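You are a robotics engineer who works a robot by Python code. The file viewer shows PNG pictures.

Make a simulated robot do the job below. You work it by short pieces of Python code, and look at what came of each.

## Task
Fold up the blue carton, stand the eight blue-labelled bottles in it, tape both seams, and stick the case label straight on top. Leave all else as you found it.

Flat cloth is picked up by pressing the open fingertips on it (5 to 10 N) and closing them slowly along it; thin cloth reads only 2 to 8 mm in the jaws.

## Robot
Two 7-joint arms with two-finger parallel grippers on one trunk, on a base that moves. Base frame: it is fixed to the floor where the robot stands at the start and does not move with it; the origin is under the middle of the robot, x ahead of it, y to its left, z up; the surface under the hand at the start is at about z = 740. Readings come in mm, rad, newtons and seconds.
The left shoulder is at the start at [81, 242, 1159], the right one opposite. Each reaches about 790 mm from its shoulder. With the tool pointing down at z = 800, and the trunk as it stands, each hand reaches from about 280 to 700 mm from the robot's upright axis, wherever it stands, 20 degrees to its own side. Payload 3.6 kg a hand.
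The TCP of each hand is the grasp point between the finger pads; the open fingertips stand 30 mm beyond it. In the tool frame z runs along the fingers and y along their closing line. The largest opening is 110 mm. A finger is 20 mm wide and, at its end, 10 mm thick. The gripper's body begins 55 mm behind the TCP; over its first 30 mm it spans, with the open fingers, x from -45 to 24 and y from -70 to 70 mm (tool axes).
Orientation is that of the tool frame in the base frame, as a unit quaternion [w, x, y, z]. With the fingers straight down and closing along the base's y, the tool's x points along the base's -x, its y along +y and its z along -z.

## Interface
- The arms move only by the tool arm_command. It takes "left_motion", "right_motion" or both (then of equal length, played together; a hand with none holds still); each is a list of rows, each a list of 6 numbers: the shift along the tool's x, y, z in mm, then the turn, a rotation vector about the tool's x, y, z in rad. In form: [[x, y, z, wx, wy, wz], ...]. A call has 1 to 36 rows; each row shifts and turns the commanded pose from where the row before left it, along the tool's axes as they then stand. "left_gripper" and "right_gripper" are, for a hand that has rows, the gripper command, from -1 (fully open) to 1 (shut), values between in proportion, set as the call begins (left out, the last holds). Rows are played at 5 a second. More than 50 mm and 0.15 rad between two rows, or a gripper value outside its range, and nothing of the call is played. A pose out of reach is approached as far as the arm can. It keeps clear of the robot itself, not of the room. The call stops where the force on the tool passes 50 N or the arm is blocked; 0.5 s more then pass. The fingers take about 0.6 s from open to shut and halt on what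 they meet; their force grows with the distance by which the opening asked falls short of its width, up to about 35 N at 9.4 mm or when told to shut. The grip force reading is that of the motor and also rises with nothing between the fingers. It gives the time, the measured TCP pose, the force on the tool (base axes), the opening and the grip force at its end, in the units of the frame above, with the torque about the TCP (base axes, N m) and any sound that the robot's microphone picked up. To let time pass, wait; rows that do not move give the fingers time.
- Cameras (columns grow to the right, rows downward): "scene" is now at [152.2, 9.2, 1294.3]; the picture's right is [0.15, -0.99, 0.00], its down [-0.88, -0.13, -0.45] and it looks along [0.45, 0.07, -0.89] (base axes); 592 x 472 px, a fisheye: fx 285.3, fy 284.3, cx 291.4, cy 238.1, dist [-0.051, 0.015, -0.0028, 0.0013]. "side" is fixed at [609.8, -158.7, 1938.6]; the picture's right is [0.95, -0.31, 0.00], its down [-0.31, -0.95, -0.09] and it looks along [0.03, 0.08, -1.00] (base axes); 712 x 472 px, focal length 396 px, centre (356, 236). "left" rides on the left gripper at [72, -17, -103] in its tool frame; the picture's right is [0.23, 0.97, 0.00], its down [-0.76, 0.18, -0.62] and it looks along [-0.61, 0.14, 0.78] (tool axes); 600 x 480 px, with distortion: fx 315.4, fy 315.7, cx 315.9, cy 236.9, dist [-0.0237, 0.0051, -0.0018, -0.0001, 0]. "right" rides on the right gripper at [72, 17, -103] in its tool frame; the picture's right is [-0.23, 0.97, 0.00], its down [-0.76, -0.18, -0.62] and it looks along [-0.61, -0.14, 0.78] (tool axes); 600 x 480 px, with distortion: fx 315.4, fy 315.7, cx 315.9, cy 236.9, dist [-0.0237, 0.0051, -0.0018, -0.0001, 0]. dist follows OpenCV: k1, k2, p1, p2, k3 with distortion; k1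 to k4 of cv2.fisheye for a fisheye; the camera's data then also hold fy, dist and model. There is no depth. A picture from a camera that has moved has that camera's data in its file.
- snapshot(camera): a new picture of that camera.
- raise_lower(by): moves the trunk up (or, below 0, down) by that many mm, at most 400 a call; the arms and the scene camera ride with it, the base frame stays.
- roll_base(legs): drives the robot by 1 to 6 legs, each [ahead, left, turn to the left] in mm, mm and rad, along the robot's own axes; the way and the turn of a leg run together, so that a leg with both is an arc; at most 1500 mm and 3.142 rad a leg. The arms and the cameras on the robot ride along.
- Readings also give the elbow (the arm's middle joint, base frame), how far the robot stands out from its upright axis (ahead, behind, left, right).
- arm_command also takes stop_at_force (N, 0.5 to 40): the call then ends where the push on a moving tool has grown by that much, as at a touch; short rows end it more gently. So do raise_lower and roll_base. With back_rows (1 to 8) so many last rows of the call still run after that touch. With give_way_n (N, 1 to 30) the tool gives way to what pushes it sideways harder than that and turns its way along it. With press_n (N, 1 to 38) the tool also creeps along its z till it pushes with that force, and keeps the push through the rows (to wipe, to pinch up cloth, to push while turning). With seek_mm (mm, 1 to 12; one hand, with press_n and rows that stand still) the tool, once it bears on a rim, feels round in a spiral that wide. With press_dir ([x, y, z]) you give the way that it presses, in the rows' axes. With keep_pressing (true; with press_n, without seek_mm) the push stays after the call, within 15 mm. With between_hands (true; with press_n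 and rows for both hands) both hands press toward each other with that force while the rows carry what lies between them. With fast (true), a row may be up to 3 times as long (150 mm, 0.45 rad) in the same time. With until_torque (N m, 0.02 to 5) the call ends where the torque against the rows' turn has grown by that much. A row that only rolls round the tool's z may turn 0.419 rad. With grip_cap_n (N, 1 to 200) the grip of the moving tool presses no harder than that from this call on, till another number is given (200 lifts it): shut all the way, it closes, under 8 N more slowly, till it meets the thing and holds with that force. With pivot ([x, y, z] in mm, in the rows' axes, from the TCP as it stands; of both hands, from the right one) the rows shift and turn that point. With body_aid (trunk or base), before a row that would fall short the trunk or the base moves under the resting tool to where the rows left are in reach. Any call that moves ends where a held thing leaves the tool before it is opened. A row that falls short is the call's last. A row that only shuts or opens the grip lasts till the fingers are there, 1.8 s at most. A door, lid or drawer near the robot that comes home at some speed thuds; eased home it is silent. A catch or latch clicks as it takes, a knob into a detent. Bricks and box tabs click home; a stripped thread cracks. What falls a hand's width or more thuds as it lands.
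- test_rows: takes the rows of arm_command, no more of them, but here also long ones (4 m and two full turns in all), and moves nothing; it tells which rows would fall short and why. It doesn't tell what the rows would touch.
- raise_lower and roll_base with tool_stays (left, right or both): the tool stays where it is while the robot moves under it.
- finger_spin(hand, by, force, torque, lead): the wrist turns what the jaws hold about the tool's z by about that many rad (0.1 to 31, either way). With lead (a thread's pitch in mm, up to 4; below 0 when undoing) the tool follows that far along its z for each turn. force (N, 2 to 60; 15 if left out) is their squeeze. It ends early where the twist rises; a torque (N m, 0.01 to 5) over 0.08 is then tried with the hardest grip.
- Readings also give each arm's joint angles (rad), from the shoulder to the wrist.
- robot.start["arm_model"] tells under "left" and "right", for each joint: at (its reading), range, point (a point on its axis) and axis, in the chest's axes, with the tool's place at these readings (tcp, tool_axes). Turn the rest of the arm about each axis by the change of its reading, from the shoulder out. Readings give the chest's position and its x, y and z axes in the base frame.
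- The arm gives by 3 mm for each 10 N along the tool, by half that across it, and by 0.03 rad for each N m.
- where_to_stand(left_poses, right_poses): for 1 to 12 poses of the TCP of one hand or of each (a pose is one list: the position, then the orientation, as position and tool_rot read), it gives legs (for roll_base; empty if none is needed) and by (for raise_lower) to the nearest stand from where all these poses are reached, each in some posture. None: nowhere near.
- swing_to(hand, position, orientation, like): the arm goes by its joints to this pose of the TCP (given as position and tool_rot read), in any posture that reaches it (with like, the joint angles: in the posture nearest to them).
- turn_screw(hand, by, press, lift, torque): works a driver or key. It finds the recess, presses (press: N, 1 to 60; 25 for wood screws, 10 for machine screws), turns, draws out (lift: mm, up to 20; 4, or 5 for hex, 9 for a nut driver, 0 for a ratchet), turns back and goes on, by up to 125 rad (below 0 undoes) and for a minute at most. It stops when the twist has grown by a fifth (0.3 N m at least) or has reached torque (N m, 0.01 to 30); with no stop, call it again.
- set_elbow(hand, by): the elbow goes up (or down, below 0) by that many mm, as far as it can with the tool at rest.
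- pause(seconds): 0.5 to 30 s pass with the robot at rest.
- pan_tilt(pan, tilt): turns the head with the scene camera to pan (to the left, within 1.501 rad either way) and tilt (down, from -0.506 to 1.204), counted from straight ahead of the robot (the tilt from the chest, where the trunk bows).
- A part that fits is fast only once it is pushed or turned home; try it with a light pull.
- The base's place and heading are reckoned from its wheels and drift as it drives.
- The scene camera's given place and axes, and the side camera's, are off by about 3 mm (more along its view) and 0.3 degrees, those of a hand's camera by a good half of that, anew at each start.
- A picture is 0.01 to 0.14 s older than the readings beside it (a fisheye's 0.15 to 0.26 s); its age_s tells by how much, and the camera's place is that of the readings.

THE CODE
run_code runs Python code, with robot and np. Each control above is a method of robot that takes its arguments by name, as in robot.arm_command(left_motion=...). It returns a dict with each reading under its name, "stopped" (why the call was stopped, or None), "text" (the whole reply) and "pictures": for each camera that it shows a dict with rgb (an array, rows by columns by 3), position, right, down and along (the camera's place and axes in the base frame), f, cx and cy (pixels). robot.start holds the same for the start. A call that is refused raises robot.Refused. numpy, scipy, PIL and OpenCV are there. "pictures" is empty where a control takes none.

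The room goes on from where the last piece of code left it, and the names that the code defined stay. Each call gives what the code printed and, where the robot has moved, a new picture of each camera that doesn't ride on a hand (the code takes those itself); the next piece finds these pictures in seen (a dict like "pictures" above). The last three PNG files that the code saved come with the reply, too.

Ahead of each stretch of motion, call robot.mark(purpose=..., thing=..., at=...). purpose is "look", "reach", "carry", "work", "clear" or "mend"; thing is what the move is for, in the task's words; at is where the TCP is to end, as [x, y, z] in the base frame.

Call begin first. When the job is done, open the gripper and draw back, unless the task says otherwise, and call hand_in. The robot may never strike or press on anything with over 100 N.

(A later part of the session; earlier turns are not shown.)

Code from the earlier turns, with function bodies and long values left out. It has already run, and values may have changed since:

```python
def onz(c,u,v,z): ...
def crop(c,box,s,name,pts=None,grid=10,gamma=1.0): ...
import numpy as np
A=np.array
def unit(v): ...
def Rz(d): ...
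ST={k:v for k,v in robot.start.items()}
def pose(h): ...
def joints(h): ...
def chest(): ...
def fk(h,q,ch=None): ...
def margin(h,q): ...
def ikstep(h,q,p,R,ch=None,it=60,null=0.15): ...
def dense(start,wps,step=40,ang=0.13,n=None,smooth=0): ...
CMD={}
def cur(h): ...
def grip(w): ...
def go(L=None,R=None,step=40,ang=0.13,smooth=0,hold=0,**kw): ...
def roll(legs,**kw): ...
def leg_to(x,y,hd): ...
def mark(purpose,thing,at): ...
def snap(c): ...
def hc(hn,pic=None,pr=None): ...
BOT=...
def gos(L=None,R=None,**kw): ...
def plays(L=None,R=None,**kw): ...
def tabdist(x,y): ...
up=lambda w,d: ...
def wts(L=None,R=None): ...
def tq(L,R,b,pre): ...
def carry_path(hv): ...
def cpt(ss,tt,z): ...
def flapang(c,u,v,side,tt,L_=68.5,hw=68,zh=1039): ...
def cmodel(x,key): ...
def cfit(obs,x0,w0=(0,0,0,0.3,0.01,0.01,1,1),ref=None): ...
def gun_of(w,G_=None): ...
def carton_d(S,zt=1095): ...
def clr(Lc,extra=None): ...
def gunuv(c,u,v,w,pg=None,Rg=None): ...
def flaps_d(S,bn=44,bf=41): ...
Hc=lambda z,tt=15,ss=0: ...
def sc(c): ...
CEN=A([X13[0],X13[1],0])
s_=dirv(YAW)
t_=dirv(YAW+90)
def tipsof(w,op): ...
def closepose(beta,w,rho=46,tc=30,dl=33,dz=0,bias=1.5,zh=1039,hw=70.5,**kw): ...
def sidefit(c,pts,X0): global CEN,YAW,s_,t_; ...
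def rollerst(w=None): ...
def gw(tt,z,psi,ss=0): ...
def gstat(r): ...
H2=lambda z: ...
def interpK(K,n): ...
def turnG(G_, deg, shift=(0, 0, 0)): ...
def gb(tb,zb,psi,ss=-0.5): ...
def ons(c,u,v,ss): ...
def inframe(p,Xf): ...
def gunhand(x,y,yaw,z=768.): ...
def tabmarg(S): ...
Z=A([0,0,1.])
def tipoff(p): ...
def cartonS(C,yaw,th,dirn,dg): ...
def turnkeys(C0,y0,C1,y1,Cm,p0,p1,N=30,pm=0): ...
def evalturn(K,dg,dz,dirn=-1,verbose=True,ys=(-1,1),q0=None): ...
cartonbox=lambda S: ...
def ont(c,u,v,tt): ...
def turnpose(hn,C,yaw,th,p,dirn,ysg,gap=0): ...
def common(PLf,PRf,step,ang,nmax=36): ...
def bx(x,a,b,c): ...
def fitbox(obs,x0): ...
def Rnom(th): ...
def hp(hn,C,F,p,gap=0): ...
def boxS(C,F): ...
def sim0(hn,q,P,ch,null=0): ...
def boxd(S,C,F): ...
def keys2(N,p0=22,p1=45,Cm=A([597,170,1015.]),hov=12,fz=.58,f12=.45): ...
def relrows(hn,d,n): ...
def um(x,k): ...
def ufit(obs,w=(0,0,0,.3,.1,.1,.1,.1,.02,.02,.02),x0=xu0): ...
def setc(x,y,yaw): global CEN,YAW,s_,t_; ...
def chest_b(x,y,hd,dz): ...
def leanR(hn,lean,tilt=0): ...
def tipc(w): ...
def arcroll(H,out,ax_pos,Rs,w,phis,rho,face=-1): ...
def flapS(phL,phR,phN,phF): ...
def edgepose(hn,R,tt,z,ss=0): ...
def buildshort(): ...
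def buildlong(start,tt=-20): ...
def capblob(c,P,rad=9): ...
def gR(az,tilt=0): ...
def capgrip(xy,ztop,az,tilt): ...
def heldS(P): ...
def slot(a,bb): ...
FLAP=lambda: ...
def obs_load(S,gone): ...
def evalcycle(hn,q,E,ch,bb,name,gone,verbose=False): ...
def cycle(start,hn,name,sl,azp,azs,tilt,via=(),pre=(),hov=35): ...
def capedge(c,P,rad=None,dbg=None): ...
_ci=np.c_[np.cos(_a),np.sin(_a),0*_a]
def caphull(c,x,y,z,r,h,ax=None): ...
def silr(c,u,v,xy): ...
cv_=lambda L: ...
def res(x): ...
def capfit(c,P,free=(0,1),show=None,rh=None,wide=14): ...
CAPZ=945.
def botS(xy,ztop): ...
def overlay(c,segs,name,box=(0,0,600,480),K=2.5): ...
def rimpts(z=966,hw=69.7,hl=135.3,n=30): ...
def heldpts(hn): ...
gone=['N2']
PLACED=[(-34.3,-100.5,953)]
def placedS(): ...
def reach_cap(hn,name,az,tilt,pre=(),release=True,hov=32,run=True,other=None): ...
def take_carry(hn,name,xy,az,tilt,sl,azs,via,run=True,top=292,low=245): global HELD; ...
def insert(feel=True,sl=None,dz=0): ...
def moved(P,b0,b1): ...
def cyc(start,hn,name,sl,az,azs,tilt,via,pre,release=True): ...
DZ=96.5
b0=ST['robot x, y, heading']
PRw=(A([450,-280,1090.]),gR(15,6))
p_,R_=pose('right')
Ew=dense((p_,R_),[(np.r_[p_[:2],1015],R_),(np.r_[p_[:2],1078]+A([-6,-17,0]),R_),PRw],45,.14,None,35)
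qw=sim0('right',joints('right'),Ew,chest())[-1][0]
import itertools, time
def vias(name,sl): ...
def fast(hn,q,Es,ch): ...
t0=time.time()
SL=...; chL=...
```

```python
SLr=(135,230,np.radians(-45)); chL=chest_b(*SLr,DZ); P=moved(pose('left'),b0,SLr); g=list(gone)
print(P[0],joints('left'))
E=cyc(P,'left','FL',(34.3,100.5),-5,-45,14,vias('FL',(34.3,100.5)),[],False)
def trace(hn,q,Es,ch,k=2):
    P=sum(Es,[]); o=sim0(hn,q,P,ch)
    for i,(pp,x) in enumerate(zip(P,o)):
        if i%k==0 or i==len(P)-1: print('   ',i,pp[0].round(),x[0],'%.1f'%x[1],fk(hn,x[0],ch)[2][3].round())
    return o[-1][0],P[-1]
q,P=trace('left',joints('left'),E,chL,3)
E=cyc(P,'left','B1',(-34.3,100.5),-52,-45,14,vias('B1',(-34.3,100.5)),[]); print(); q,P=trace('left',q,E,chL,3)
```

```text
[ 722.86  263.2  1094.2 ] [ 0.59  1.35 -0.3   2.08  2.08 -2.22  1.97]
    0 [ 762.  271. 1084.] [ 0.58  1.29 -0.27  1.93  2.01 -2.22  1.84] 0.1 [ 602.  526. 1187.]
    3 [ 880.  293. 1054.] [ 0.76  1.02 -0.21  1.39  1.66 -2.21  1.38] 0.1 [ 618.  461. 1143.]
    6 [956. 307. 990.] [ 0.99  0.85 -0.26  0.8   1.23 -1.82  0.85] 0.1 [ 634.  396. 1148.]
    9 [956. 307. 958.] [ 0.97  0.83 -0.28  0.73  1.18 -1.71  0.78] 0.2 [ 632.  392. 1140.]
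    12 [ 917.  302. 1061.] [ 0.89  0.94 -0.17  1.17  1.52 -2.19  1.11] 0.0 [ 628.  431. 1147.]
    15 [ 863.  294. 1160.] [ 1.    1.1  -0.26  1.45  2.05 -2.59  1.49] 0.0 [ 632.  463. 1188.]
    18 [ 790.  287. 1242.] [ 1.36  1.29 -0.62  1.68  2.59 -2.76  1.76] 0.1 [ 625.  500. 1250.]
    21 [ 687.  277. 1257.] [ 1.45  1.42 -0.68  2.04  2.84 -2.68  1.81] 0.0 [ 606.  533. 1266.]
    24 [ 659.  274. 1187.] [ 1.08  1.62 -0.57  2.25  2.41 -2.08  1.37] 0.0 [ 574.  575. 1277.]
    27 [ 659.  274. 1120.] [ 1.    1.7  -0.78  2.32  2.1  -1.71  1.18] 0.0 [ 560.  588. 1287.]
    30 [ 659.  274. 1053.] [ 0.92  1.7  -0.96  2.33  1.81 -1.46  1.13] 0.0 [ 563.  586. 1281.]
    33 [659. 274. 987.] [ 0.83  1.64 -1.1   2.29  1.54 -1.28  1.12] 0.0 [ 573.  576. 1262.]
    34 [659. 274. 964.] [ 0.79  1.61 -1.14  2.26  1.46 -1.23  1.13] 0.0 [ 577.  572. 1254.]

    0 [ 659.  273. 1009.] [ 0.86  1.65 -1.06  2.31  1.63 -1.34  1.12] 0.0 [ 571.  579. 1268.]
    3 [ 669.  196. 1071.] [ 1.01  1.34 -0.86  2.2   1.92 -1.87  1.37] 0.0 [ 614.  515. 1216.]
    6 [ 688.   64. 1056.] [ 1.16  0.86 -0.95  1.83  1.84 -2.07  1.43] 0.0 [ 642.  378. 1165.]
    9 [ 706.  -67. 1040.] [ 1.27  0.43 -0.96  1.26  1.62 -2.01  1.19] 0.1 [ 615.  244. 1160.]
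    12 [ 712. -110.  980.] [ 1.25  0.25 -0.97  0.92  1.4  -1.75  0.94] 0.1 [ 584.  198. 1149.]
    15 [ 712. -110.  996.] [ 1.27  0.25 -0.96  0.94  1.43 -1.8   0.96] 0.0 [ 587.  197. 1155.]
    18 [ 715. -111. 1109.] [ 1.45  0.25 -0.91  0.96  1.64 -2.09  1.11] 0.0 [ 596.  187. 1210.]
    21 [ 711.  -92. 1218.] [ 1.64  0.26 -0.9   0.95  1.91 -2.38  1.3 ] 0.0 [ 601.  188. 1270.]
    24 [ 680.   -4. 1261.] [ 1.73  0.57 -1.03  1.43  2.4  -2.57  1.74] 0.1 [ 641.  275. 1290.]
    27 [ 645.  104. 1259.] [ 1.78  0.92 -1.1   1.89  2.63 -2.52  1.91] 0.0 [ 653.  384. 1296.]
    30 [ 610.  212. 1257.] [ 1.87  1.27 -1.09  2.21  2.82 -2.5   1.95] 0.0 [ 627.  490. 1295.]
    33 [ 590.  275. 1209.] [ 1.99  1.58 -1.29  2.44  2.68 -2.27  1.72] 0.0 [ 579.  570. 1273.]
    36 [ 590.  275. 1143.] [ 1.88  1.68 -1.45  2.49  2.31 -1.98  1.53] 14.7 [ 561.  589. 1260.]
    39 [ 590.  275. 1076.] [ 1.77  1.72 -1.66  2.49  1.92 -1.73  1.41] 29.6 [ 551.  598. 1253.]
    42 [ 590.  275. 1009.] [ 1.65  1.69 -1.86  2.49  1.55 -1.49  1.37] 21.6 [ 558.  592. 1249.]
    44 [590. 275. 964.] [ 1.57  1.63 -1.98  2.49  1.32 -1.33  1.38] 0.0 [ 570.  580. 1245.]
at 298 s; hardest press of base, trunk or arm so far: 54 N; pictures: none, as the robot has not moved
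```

```python
t0=time.time()
def needtilt(sh,xy,top=False):
    d=np.hypot(*(A(xy)-sh[:2])); return np.degrees(np.arcsin(max(0,d-(555 if top else 572))/212))
ORDER=[('B1',(34.3,-100.5)),('B3',(34.3,-33.5)),('B4',(-34.3,100.5)),('B2',(34.3,33.5)),('B5',(-34.3,33.5))]
PRE={'B1':[],'B3':[],'B2':[],'B4':[(A([760,-100,1085.]),None)],'B5':[(A([740,-150,1085.]),None)]}
def planR(SR,q,P,verbose=False,azoff=0):
    SRr=(SR[0],SR[1],np.radians(SR[2])); chR=chest_b(*SRr,DZ); sh=fk('right',q,chR)[2][1]; out=[]; first=True; g=gone+['FL']
    P=moved(P,b0,SRr)
    for name,sl in ORDER:
        tilt=int(np.ceil(max(needtilt(sh,BOT[name]),needtilt(sh,slot(*sl),True)))); az=np.degrees(np.arctan2(*(A(BOT[name])-sh[:2])[::-1]))+azoff; azs=45
        pre=[(p,gR((az+45)/2,tilt)) for p,_ in PRE[name]]
        E=cyc(P,'right',name,sl,az,azs,tilt,vias(name,sl),pre,not first); first=False
        if verbose: print('tilt',tilt,'az',round(az)); q,P=evalcycle('right',q,E,chR,SRr,name,g); g.append(name); continue
        a=fast('right',q,E,chR)
        if a is None: out.append((name,'fail')); break
        q=a[0][-1]; P=E[3][-1]; out.append((name,tilt,round(a[1],2),round(a[2],2),round(a[3])))
    return sh[:2].round(),out
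for SR in((66,-130,48),(62,-160,55),(62,-160,60),(66,-130,55),(72,-100,50),(72,-100,42),(66,-130,62)):
    for azoff in(0,20): print(SR,round(tabdist(*SR[:2])[0]),azoff,*planR(SR,qw,PRw,azoff=azoff))
print(time.time()-t0)
```

```text
(66, -130, 48) 238 0 [ 280. -253.] [('B1', 0, np.float64(0.05), np.float64(0.15), 10), ('B3', 0, np.float64(0.02), np.float64(0.15), 15), ('B4', 16, np.float64(0.02), np.float64(0.33), 22), ('B2', 22, np.float64(0.02), np.float64(0.18), 15), ('B5', 0, np.float64(0.02), np.float64(0.29), 24)]
(66, -130, 48) 238 20 [ 280. -253.] [('B1', 0, np.float64(0.07), np.float64(0.16), 10), ('B3', 0, np.float64(0.07), np.float64(0.14), 14), ('B4', 16, np.float64(0.13), np.float64(0.27), 22), ('B2', 22, np.float64(0.24), np.float64(0.18), 15), ('B5', 0, np.float64(0.02), np.float64(0.4), 24)]
(62, -160, 55) 237 0 [ 289. -256.] [('B1', 0, np.float64(0.02), np.float64(0.18), 11), ('B3', 0, np.float64(0.02), np.float64(0.2), 16), ('B4', 15, np.float64(0.02), np.float64(0.33), 23), ('B2', 20, np.float64(0.02), np.float64(0.18), 16), ('B5', 0, np.float64(0.02), np.float64(0.4), 26)]
(62, -160, 55) 237 20 [ 289. -256.] [('B1', 0, np.float64(0.02), np.float64(0.18), 11), ('B3', 0, np.float64(0.02), np.float64(0.19), 15), ('B4', 15, np.float64(0.02), np.float64(0.33), 24), ('B2', 20, np.float64(0.09), np.float64(0.16), 16), ('B5', 0, np.float64(0.02), np.float64(0.42), 26)]
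(62, -160, 60) 237 0 [ 297. -236.] [('B1', 'fail')]
(62, -160, 60) 237 20 [ 297. -236.] [('B1', 'fail')]
(66, -130, 55) 238 0 [ 293. -226.] [('B1', 'fail')]
(66, -130, 55) 238 20 [ 293. -226.] [('B1', 'fail')]
(72, -100, 50) 238 0 [ 290. -216.] [('B1', 'fail')]
(72, -100, 50) 238 20 [ 290. -216.] [('B1', 'fail')]
(72, -100, 42) 238 0 [ 272. -245.] [('B1', 0, np.float64(0.09), np.float64(0.13), 10), ('B3', 0, np.float64(0.03), np.float64(0.13), 14), ('B4', 15, np.float64(0.02), np.float64(0.31), 22), ('B2', 24, np.float64(0.02), np.float64(0.18), 15), ('B5', 0, np.float64(0.02), np.float64(0.29), 24)]
(72, -100, 42) 238 20 [ 272. -245.] [('B1', 0, np.float64(0.1), np.float64(0.17), 9), ('B3', 0, np.float64(0.12), np.float64(0.12), 13), ('B4', 15, np.float64(0.23), np.float64(0.16), 18), ('B2', 24, np.float64(0.24), np.float64(0.18), 14), ('B5', 0, np.float64(0.07), np.float64(0.14), 20)]
(66, -130, 62) 238 0 [ 303. -198.] [('B1', 'fail')]
(66, -130, 62) 238 20 [ 303. -198.] [('B1', 'fail')]
3.687253475189209
at 298 s; hardest press of base, trunk or arm so far: 54 N; pictures: none, as the robot has not moved
```

```python
t0=time.time()
def needtilt(sh,xy,zw):
    d=np.hypot(*(A(xy)-sh[:2])); reach=np.sqrt(585**2-(zw-sh[2])**2); return np.degrees(np.arcsin(max(0,d-reach)/212))
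def greedy(SR,dz,q,P,order=ORDER,g0=None):
    SRr=(SR[0],SR[1],np.radians(SR[2])); chR=chest_b(*SRr,dz); sh=fk('right',q,chR)[2][1]; out=[]; first=True
    P=fk('right',q,chR)[:2]
    for name,sl in order:
        t0_=int(np.ceil(max(needtilt(sh,BOT[name],1140),needtilt(sh,slot(*sl),1440),needtilt(sh,slot(*sl),1145)))); best=None
        tmax=15 if sl[0]<0 or name=='B1' else 27
        for tilt in sorted({t0_,min(max(t0_,tmax),max(t0_,12)),max(t0_,min(tmax,20))}):
            for azoff in(0,25):
                az=np.degrees(np.arctan2(*(A(BOT[name])-sh[:2])[::-1]))+azoff; tl=tilt+(2 if azoff and t0_>8 and tilt==t0_ else 0)
                pre=[(p,gR((az+45)/2,tl)) for p,_ in PRE[name]]
                E=cyc(P,'right',name,sl,az,47,tl,vias(name,sl),pre,not first); a=fast('right',q,E,chR)
                if a is None: continue
                sc_=min(a[1],.35)-max(0,a[2]-.2)-a[3]*.004
                if best is None or sc_>best[0]: best=(sc_,tl,round(az),a,E)
        if best is None: out.append((name,'fail')); break
        first=False; q=best[3][0][-1]; P=best[4][3][-1]; out.append((name,best[1],best[2],round(float(best[3][1]),2),round(float(best[3][2]),2)))
    return sh[:2].round(),out
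for SR in((72,-100,42),(66,-130,48),(66,-130,40)):
    for dz in(96.5,150): print(SR,dz,*greedy(SR,dz,qw,PRw))
print(time.time()-t0)
```

```text
(72, -100, 42) 96.5 [ 272. -245.] [('B1', 12, 41, 0.37, 0.14), ('B3', 20, -1, 0.41, 0.14), ('B4', 17, 11, 0.26, 0.16), ('B2', 24, 11, 0.33, 0.15), ('B5', 0, 0, 0.05, 0.18)]
(72, -100, 42) 150 [ 263. -253.] [('B1', 12, 17, 0.49, 0.12), ('B3', 12, 0, 0.47, 0.12), ('B4', 18, -13, 0.34, 0.17), ('B2', 31, 11, 0.24, 0.22), ('B5', 12, 1, 0.37, 0.17)]
(66, -130, 48) 96.5 [ 280. -253.] [('B1', 12, 43, 0.35, 0.16), ('B3', 20, 25, 0.36, 0.18), ('B4', 18, 12, 0.18, 0.26), ('B2', 24, 37, 0.29, 0.17), ('B5', 0, -25, 0.02, 0.25)]
(66, -130, 48) 150 [ 272. -263.] [('B1', 12, 18, 0.48, 0.14), ('B3', 12, 1, 0.41, 0.14), ('B4', 20, 13, 0.4, 0.18), ('B2', 29, 12, 0.27, 0.21), ('B5', 15, 1, 0.34, 0.24)]
(66, -130, 40) 96.5 [ 261. -282.] [('B1', 12, 45, 0.44, 0.14), ('B3', 12, 3, 0.43, 0.12), ('B4', 26, -10, 0.39, 0.15), ('B2', 30, 14, 0.31, 0.16), ('B5', 15, 4, 0.38, 0.13)]
(66, -130, 40) 150 [ 251. -290.] [('B1', 15, 21, 0.52, 0.12), ('B3', 20, 4, 0.66, 0.11), ('B4', 30, 16, 0.35, 0.14), ('B2', 38, 14, 0.18, 0.25), ('B5', 15, -20, 0.5, 0.12)]
9.814879655838013
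at 298 s; hardest press of base, trunk or arm so far: 54 N; pictures: none, as the robot has not moved
```

```python
CMD.clear(); p_,R_=pose('right'); p_=p_-Z*1.5
Ew=[(p_,R_)]*3+dense((p_,R_),[(np.r_[p_[:2],1015],R_),(np.r_[p_[:2],1078]+A([-6,-17,0]),R_),(A([470,-230,1092.]),gR(15,10))],45,.14,None,35)
mark('clear','blue-labelled bottle',Ew[-1][0])
r=plays(R=Ew,rg=grip(42))
cC=snap('scene'); cS_pre=snap('side'); cC_pre=cC; b_pre=list(ST['robot x, y, heading'])
mark('reach','blue-labelled bottle',[*BOT['FL'],960])
r=roll([leg_to(133,228,np.radians(-45))])
print(r['text'][-400:])
cl=hc('left'); overlay(cl,[(rimpts(),(255,255,0))]+[(_ci*15+np.r_[slot(a,b_),z],(0,255,0)) for a,b_,z in PLACED],'a.png',K=2)
```

```text
test 14 rows: every row is in reach
t 301.2 stopped: None right joints allow a turn about the tool's z of: [1.745, -4.887] hardest press of base, trunk or arm so far: 54 N stops so far: 2, the hardest at 52 N
  right [468.1, -231.1, 1092.0] F [0.3, -1.6, 0.7] T [0.02, -0.01, -0.02] open 42.5 0.0 q [ 1.47  1.19 -1.28  2.22  2.08 -1.9   1.31]
   err right [-1.9 -1.1  0. ] 0.010
t 303.8 stopped: None hardest press of base, trunk or arm so far: 54 N stops so far: 2, the hardest at 52 N
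  left [720.4, 269.9, 1095.2] F [-0.3, 0.7, 0.0] T [-0.02, -0.04, 0.0] open 50.3 0.0 q [ 0.58  1.35 -0.3   2.08  2.08 -2.22  1.97]
  right [221.9, -253.5, 1091.7] F [0.1, -0.7, 0.6] T [0.02, 0.03, -0.01] open 42.5 0.0 q [ 1.47  1.19 -1.29  2.22  2.08 -1.9   1.32]
  base [129.9, 227.1, -0.773]
1.4, -280.9, 1241.5]
trunk travel left (down, up): [-375.0, 388.0]
robot x, y, heading: [129.9, 227.1, -0.773]
stands out: [436.0, 309.0, 617.0, 589.0]
chest position: [156.6, 205.8, 1261.1]
chest axes: [[0.7145, -0.694, -0.0891], [0.6967, 0.7174, -0.0003], [0.0641, -0.0618, 0.996]]
head pan, tilt: [0.145, 1.103]
hardest press of base, trunk or arm so far: 54 N
stops so far: 2, the hardest at 52 N
at 304 s; hardest press of base, trunk or arm so far: 54 N; pictures: scene, side, a.png
```

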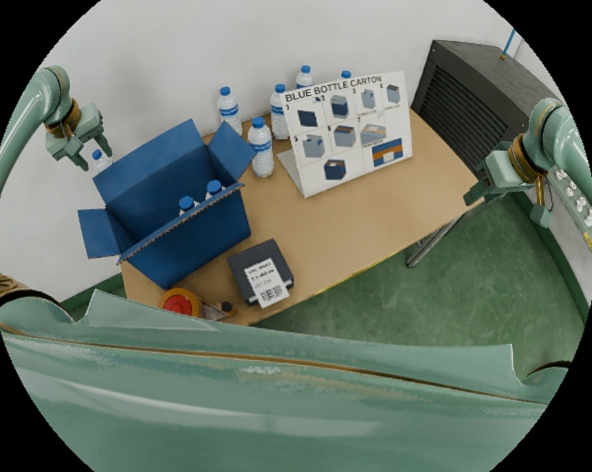

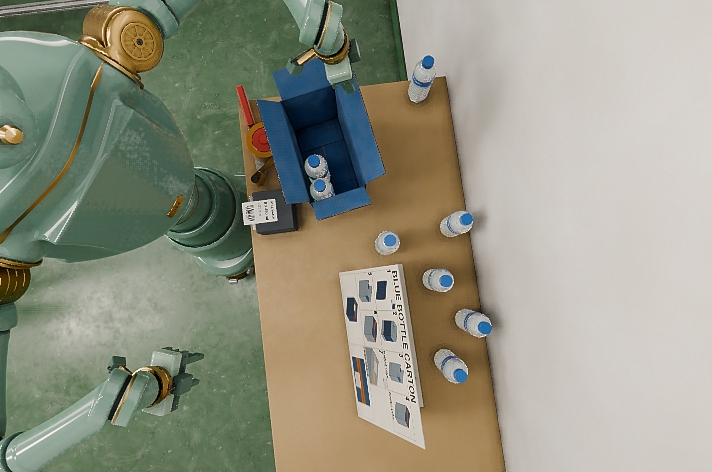

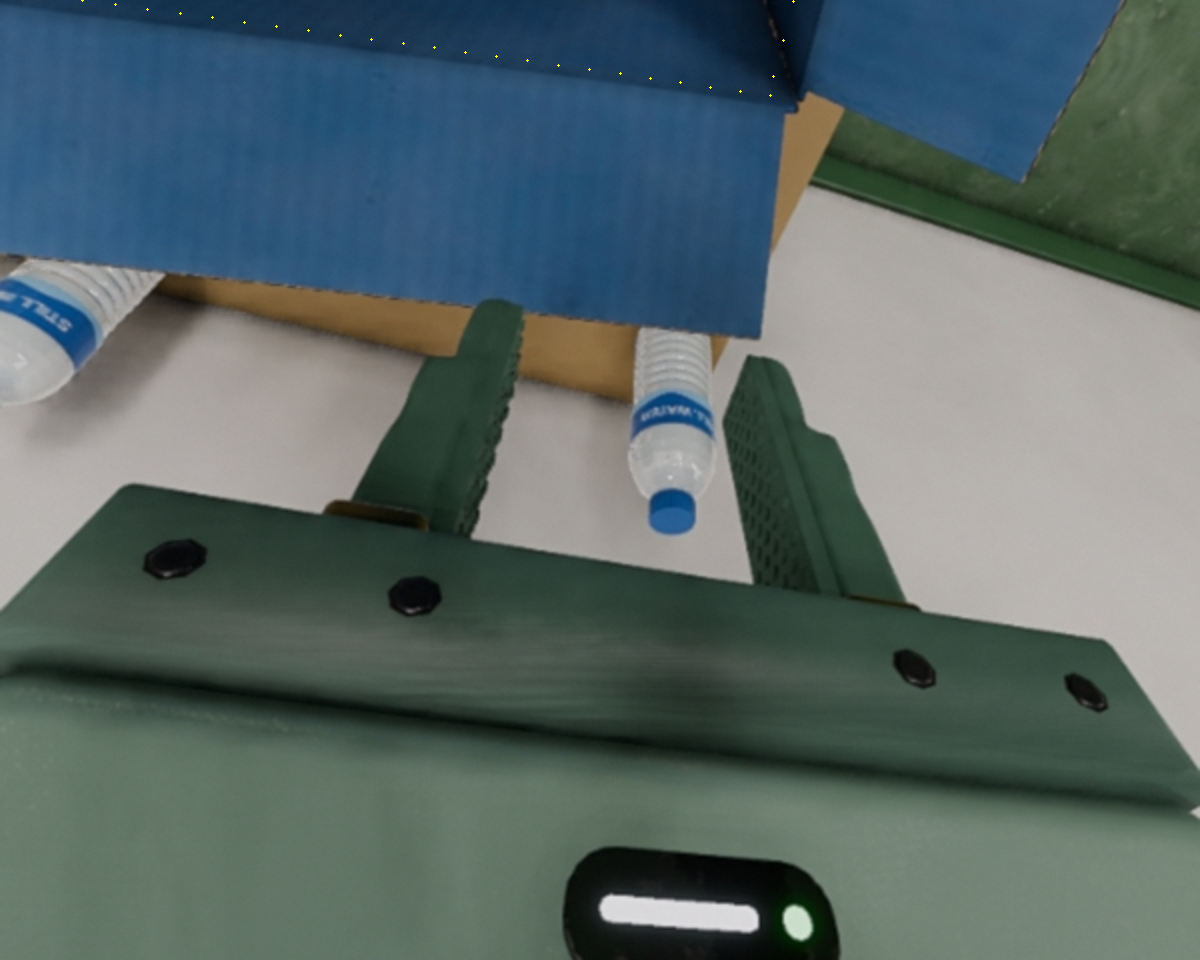

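```python
def st(X): return A([(X-CEN)@s_,(X-CEN)@t_]).round(1)
crop(cl,(0,0,600,120),3,'b.png',grid=20,gamma=.6)
for uv in((795,106),(400,58),(0,2)): print(st(onz(cl,(uv[0]+.5)/2-.5,(uv[1]+.5)/2-.5,966)))
for uv in((760,337),(0,252)): print('flap tip',st(onz(cl,(uv[0]+.5)/2-.5,(uv[1]+.5)/2-.5,1017)))
for uv in((1025,181),(1120,0)): print('short tip',st(onz(cl,(uv[0]+.5)/2-.5,(uv[1]+.5)/2-.5,1012)))
print(capfit(cl,[*BOT['FL'],945],rh=(15,15.8),show='a.png',wide=18))
cC=snap('scene')
for k in('B1','B2','B3'): print(k,capfit(cC_pre,[*BOT[k],945],rh=(15,15.8),wide=12)[0][:2],capfit(cC,[*BOT[k],945],rh=(15,15.8),wide=18)[0][:2])
for a,b_,z in PLACED: print(capfit(cC_pre,[*slot(a,b_),z],rh=(15,15.8),wide=9)[0][:2],capfit(cC,[*slot(a,b_),z],rh=(15,15.8),wide=12)[0][:2])
```

```text
[ 71.6 143.9]
[73.8 21.9]
[ 73.3 -95.6]
flap tip [122. 142.]
flap tip [124.3 -93.9]
short tip [ 65.6 198.7]
short tip [ 26.  196.2]
(array([954.5 , 311.91, 945.  ,  15.  ,  15.8 ]), 1.08, 64)
B1 [ 716.6  -109.61] [ 721.94 -104.45]
B2 [ 916.19 -113.31] [ 924.38 -106.44]
B3 [ 817.81 -248.96] [ 828.49 -240.58]
[593.45  77.88] [596.79  80.04]
[598.16 144.92] [588.96 150.25]
at 304 s; hardest press of base, trunk or arm so far: 54 N; pictures: b.png, a.png
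```

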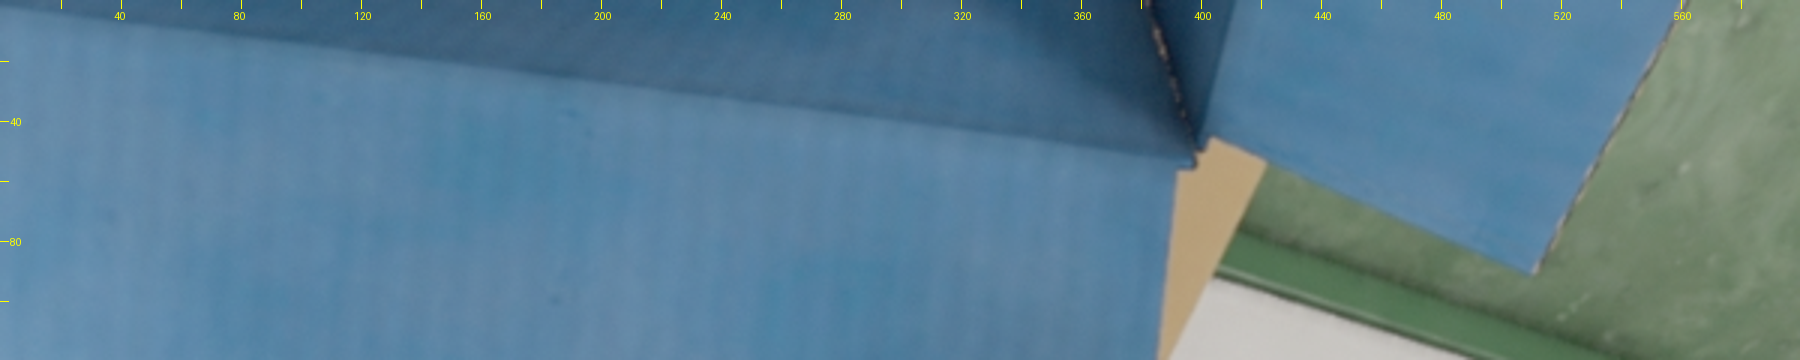

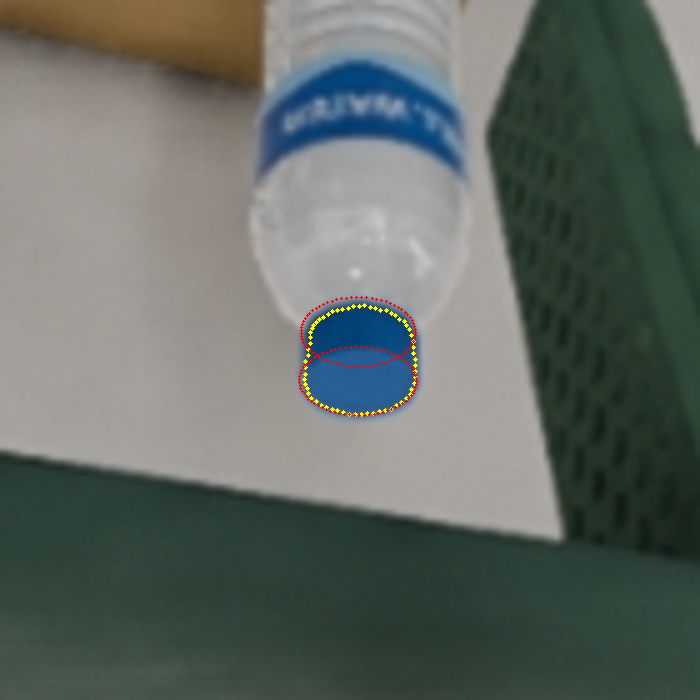

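```python
setc(629.6,178,-0.2); BOT['FL']=(958,313)
for k in('B1','B2','B3','B4','B5'): BOT[k]=(BOT[k][0]+5,BOT[k][1]+8)
x=reach_cap('left','FL',-5,15,release=False)
take_carry('left','FL',x[:2],-5,15,(34.3,100.5),-45,vias('FL',(34.3,100.5)),run=False)
```

```text
7 rows; margins [1.73 1.25 2.3  0.58 0.86 0.63 1.17] torso 257 err 0.1 {'FL': (21, 6)}
test 7 rows: every row is in reach
t 305.8 stopped: None left joints allow a turn about the tool's z of: [3.84, -2.269] hardest press of base, trunk or arm so far: 54 N stops so far: 2, the hardest at 52 N
  left [950.9, 313.7, 991.6] F [0.7, -0.1, 0.7] T [0.0, -0.01, 0.01] open 42.2 0.1 q [ 0.97  0.87 -0.3   0.83  1.26 -1.79  0.86]
   err left [-1.3   0.19  1.37] 0.004
cap [956.28 313.12] was (958, 313) 0.52 64
3 14 rows; margins [1.54 0.83 1.38 0.18 0.08 0.13 1.24] torso 210 err 0.2 arm {'flap': (5, 27)} bottle {'flap': (20, 12)}
at 306 s; hardest press of base, trunk or arm so far: 54 N; pictures: scene, side, a.png
```

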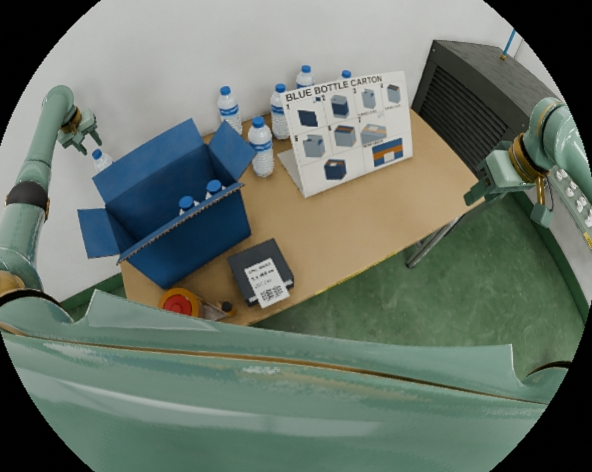

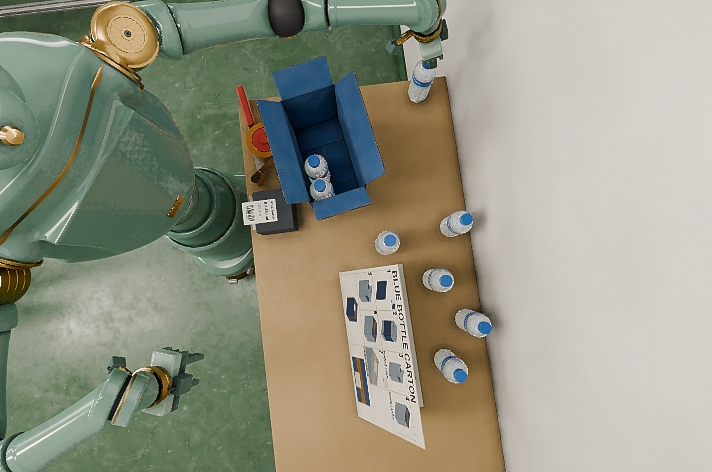

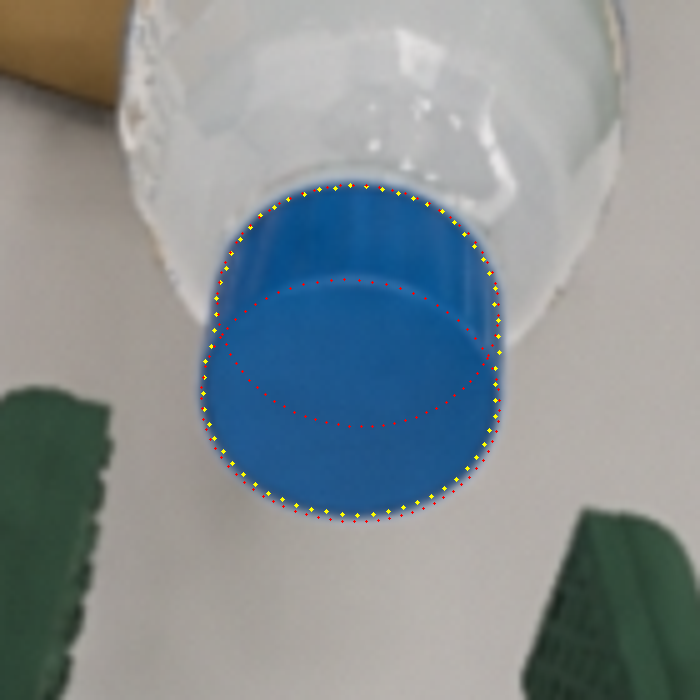

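```python
cl=take_carry('left','FL',x[:2]+A([0.3,0]),-5,15,(34.3,100.5),-45,[(v[0]+3,v[1]+6,v[2],v[3]) for v in vias('FL',(34.3,100.5))])
overlay(cl,[(rimpts(),(255,255,0)),(heldpts('left')[1],(255,0,0))]+[(_ci*15+np.r_[slot(a,b_),z],(0,255,0)) for a,b_,z in PLACED],'b.png',K=2.5)
```

```text
3 14 rows; margins [1.55 0.83 1.38 0.18 0.08 0.13 1.26] torso 210 err 0.2 arm {'flap': (5, 27)} bottle {'flap': (21, 12)}
test 28 rows: every row is in reach
at cap [ 2.62 -1.63 -1.03] [-0.6, 0.0, 0.2]
t 311.2 stopped: None left joints allow a turn about the tool's z of: [4.363, -1.571] hardest press of base, trunk or arm so far: 54 N stops so far: 2, the hardest at 52 N
  left [661.9, 284.3, 1211.2] F [-0.1, -0.3, -4.2] T [0.03, 0.02, -0.03] open 30.3 34.9 q [ 1.38  1.6  -0.79  2.21  2.48 -2.16  1.37]
   err left [ 1.77  1.8  -0.03] 0.010
at 311 s; hardest press of base, trunk or arm so far: 54 N; pictures: scene, side, a.png, b.png
```

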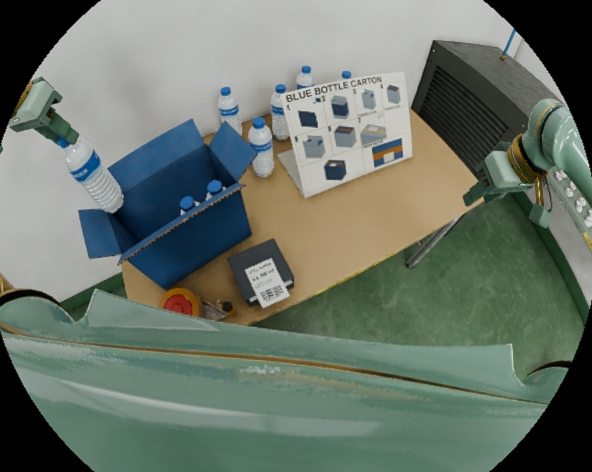

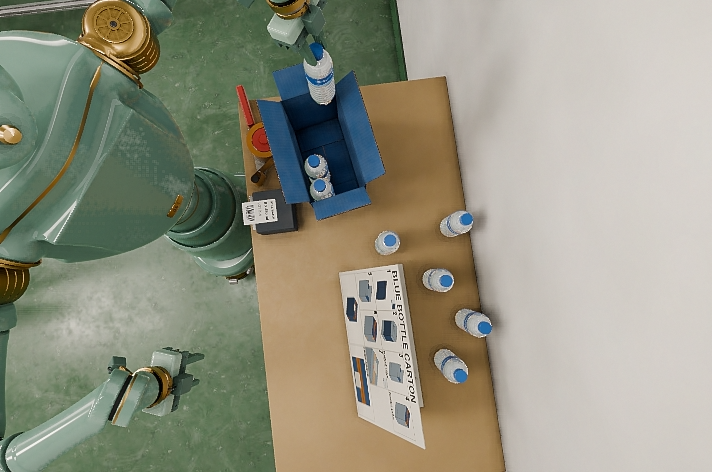

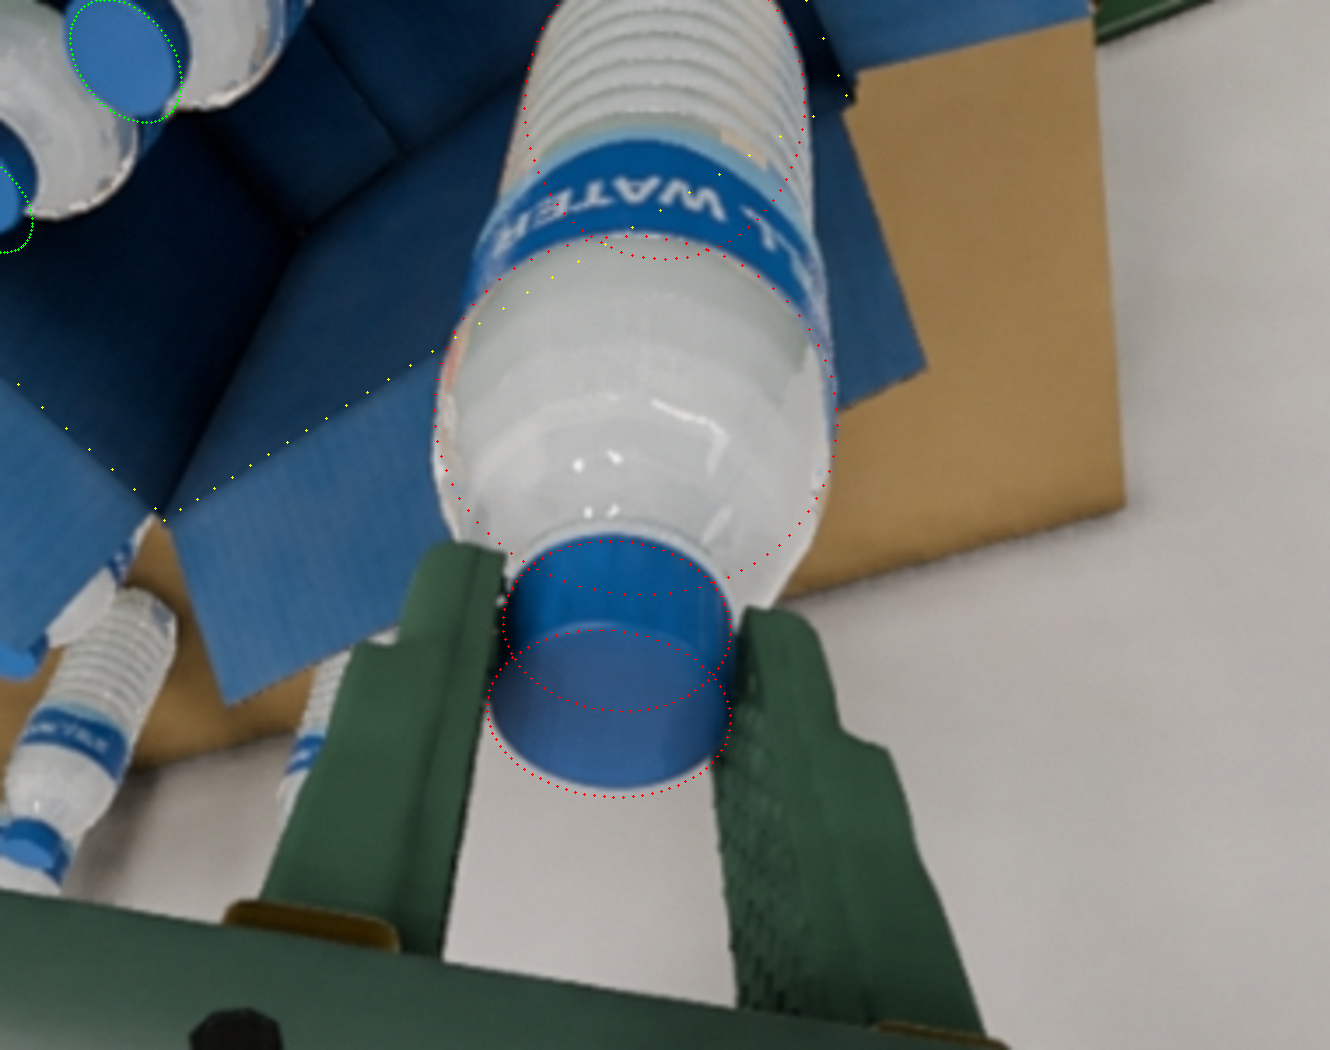

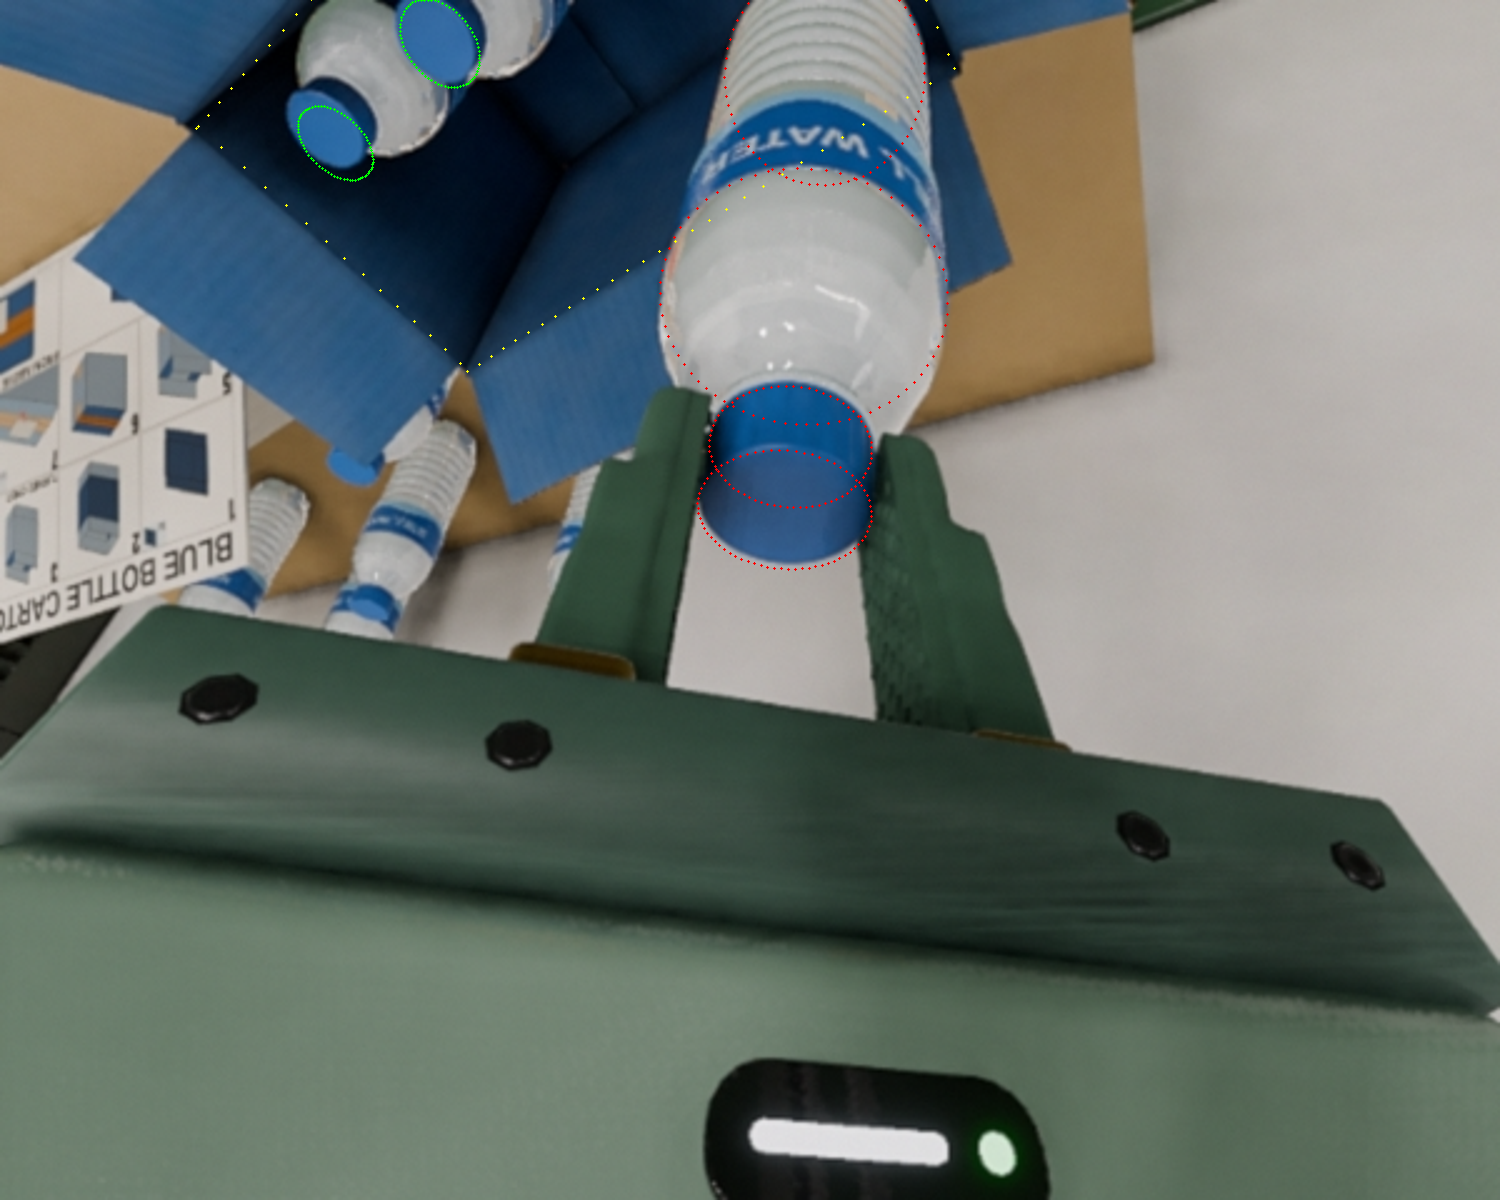

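```python
r=insert(feel=False,sl=(34.8,99.8),dz=-1.5)
```

```text
test 13 rows: every row is in reach
t 314.3 stopped: None left joints allow a turn about the tool's z of: [4.014, -1.92] hardest press of base, trunk or arm so far: 54 N stops so far: 2, the hardest at 52 N
  left [660.1, 282.6, 964.7] F [-0.3, 0.6, 2.7] T [0.01, -0.03, -0.01] open 30.2 35.0 q [ 0.98  1.62 -1.33  2.26  1.44 -1.2   1.1 ]
   err left [-0.53  0.8   0.97] 0.007
cap top [664.36 278.53 951.48] 34.4 100.6
at 314 s; hardest press of base, trunk or arm so far: 54 N; pictures: scene, side, a.png
```

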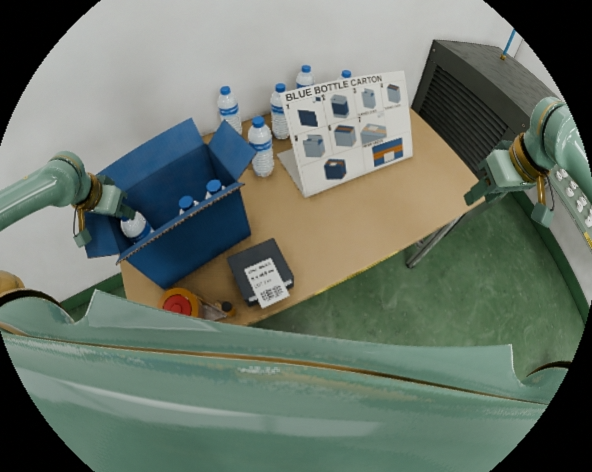

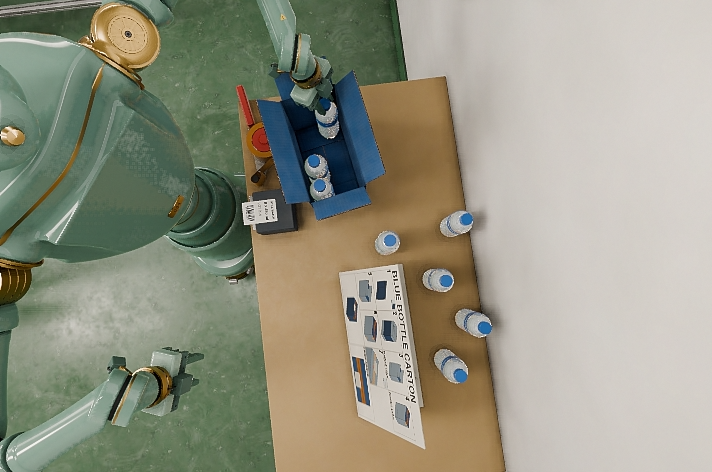

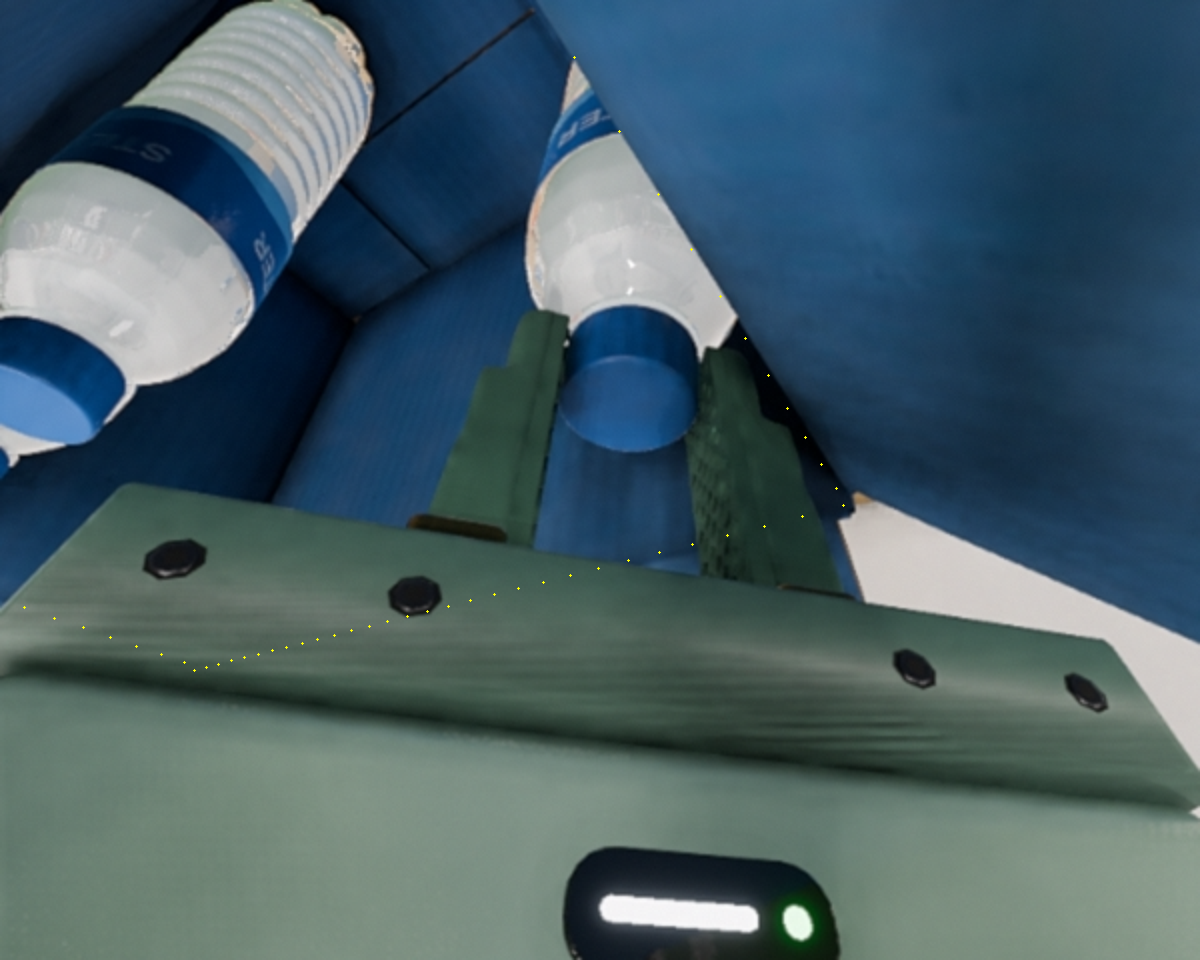

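```python
CMD.clear(); p_,R_=pose('left')
Ew=[(p_,R_)]*3+dense((p_,R_),[(np.r_[p_[:2],1015],R_),(p_*A([1,1,0])+A([-4,8,1095]),R_)],40,.14,None,20)
mark('clear','blue-labelled bottle',Ew[-1][0])
r=plays(L=Ew,lg=grip(42))
mark('reach','blue-labelled bottle',[*BOT['B1'],960])
r=roll([leg_to(71,-106,np.radians(43))])
cr=hc('right'); overlay(cr,[(rimpts(),(255,255,0))]+[(_ci*15+np.r_[slot(a,b_),z],(0,255,0)) for a,b_,z in PLACED]+[(_ci*15+np.r_[BOT[k],945],(255,0,0)) for k in BOT if k not in gone],'a.png',K=2.5)
```

```text
test 7 rows: every row is in reach
t 316.8 stopped: None left joints allow a turn about the tool's z of: [4.014, -1.92] hardest press of base, trunk or arm so far: 54 N stops so far: 2, the hardest at 52 N
  left [655.9, 290.0, 1094.4] F [0.0, 0.0, 0.6] T [0.04, -0.01, -0.02] open 41.9 0.1 q [ 1.12  1.76 -1.01  2.35  1.96 -1.57  1.09]
   err left [-0.2 -0.6 -0.6] 0.002
t 321.0 stopped: None hardest press of base, trunk or arm so far: 54 N stops so far: 2, the hardest at 52 N cut short: leg 1
  left [43.6, 421.6, 1092.7] F [0.2, -0.9, -0.1] T [-0.02, 0.01, -0.02] open 41.9 0.1 q [ 1.12  1.76 -1.01  2.35  1.96 -1.57  1.09]
  right [556.2, -45.9, 1091.4] F [-0.1, 0.8, -0.6] T [-0.02, 0.0, 0.01] open 42.5 0.0 q [ 1.48  1.19 -1.28  2.22  2.09 -1.91  1.32]
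  base [71.0, -103.0, 0.738]
at 321 s; hardest press of base, trunk or arm so far: 54 N; pictures: scene, side, a.png
```

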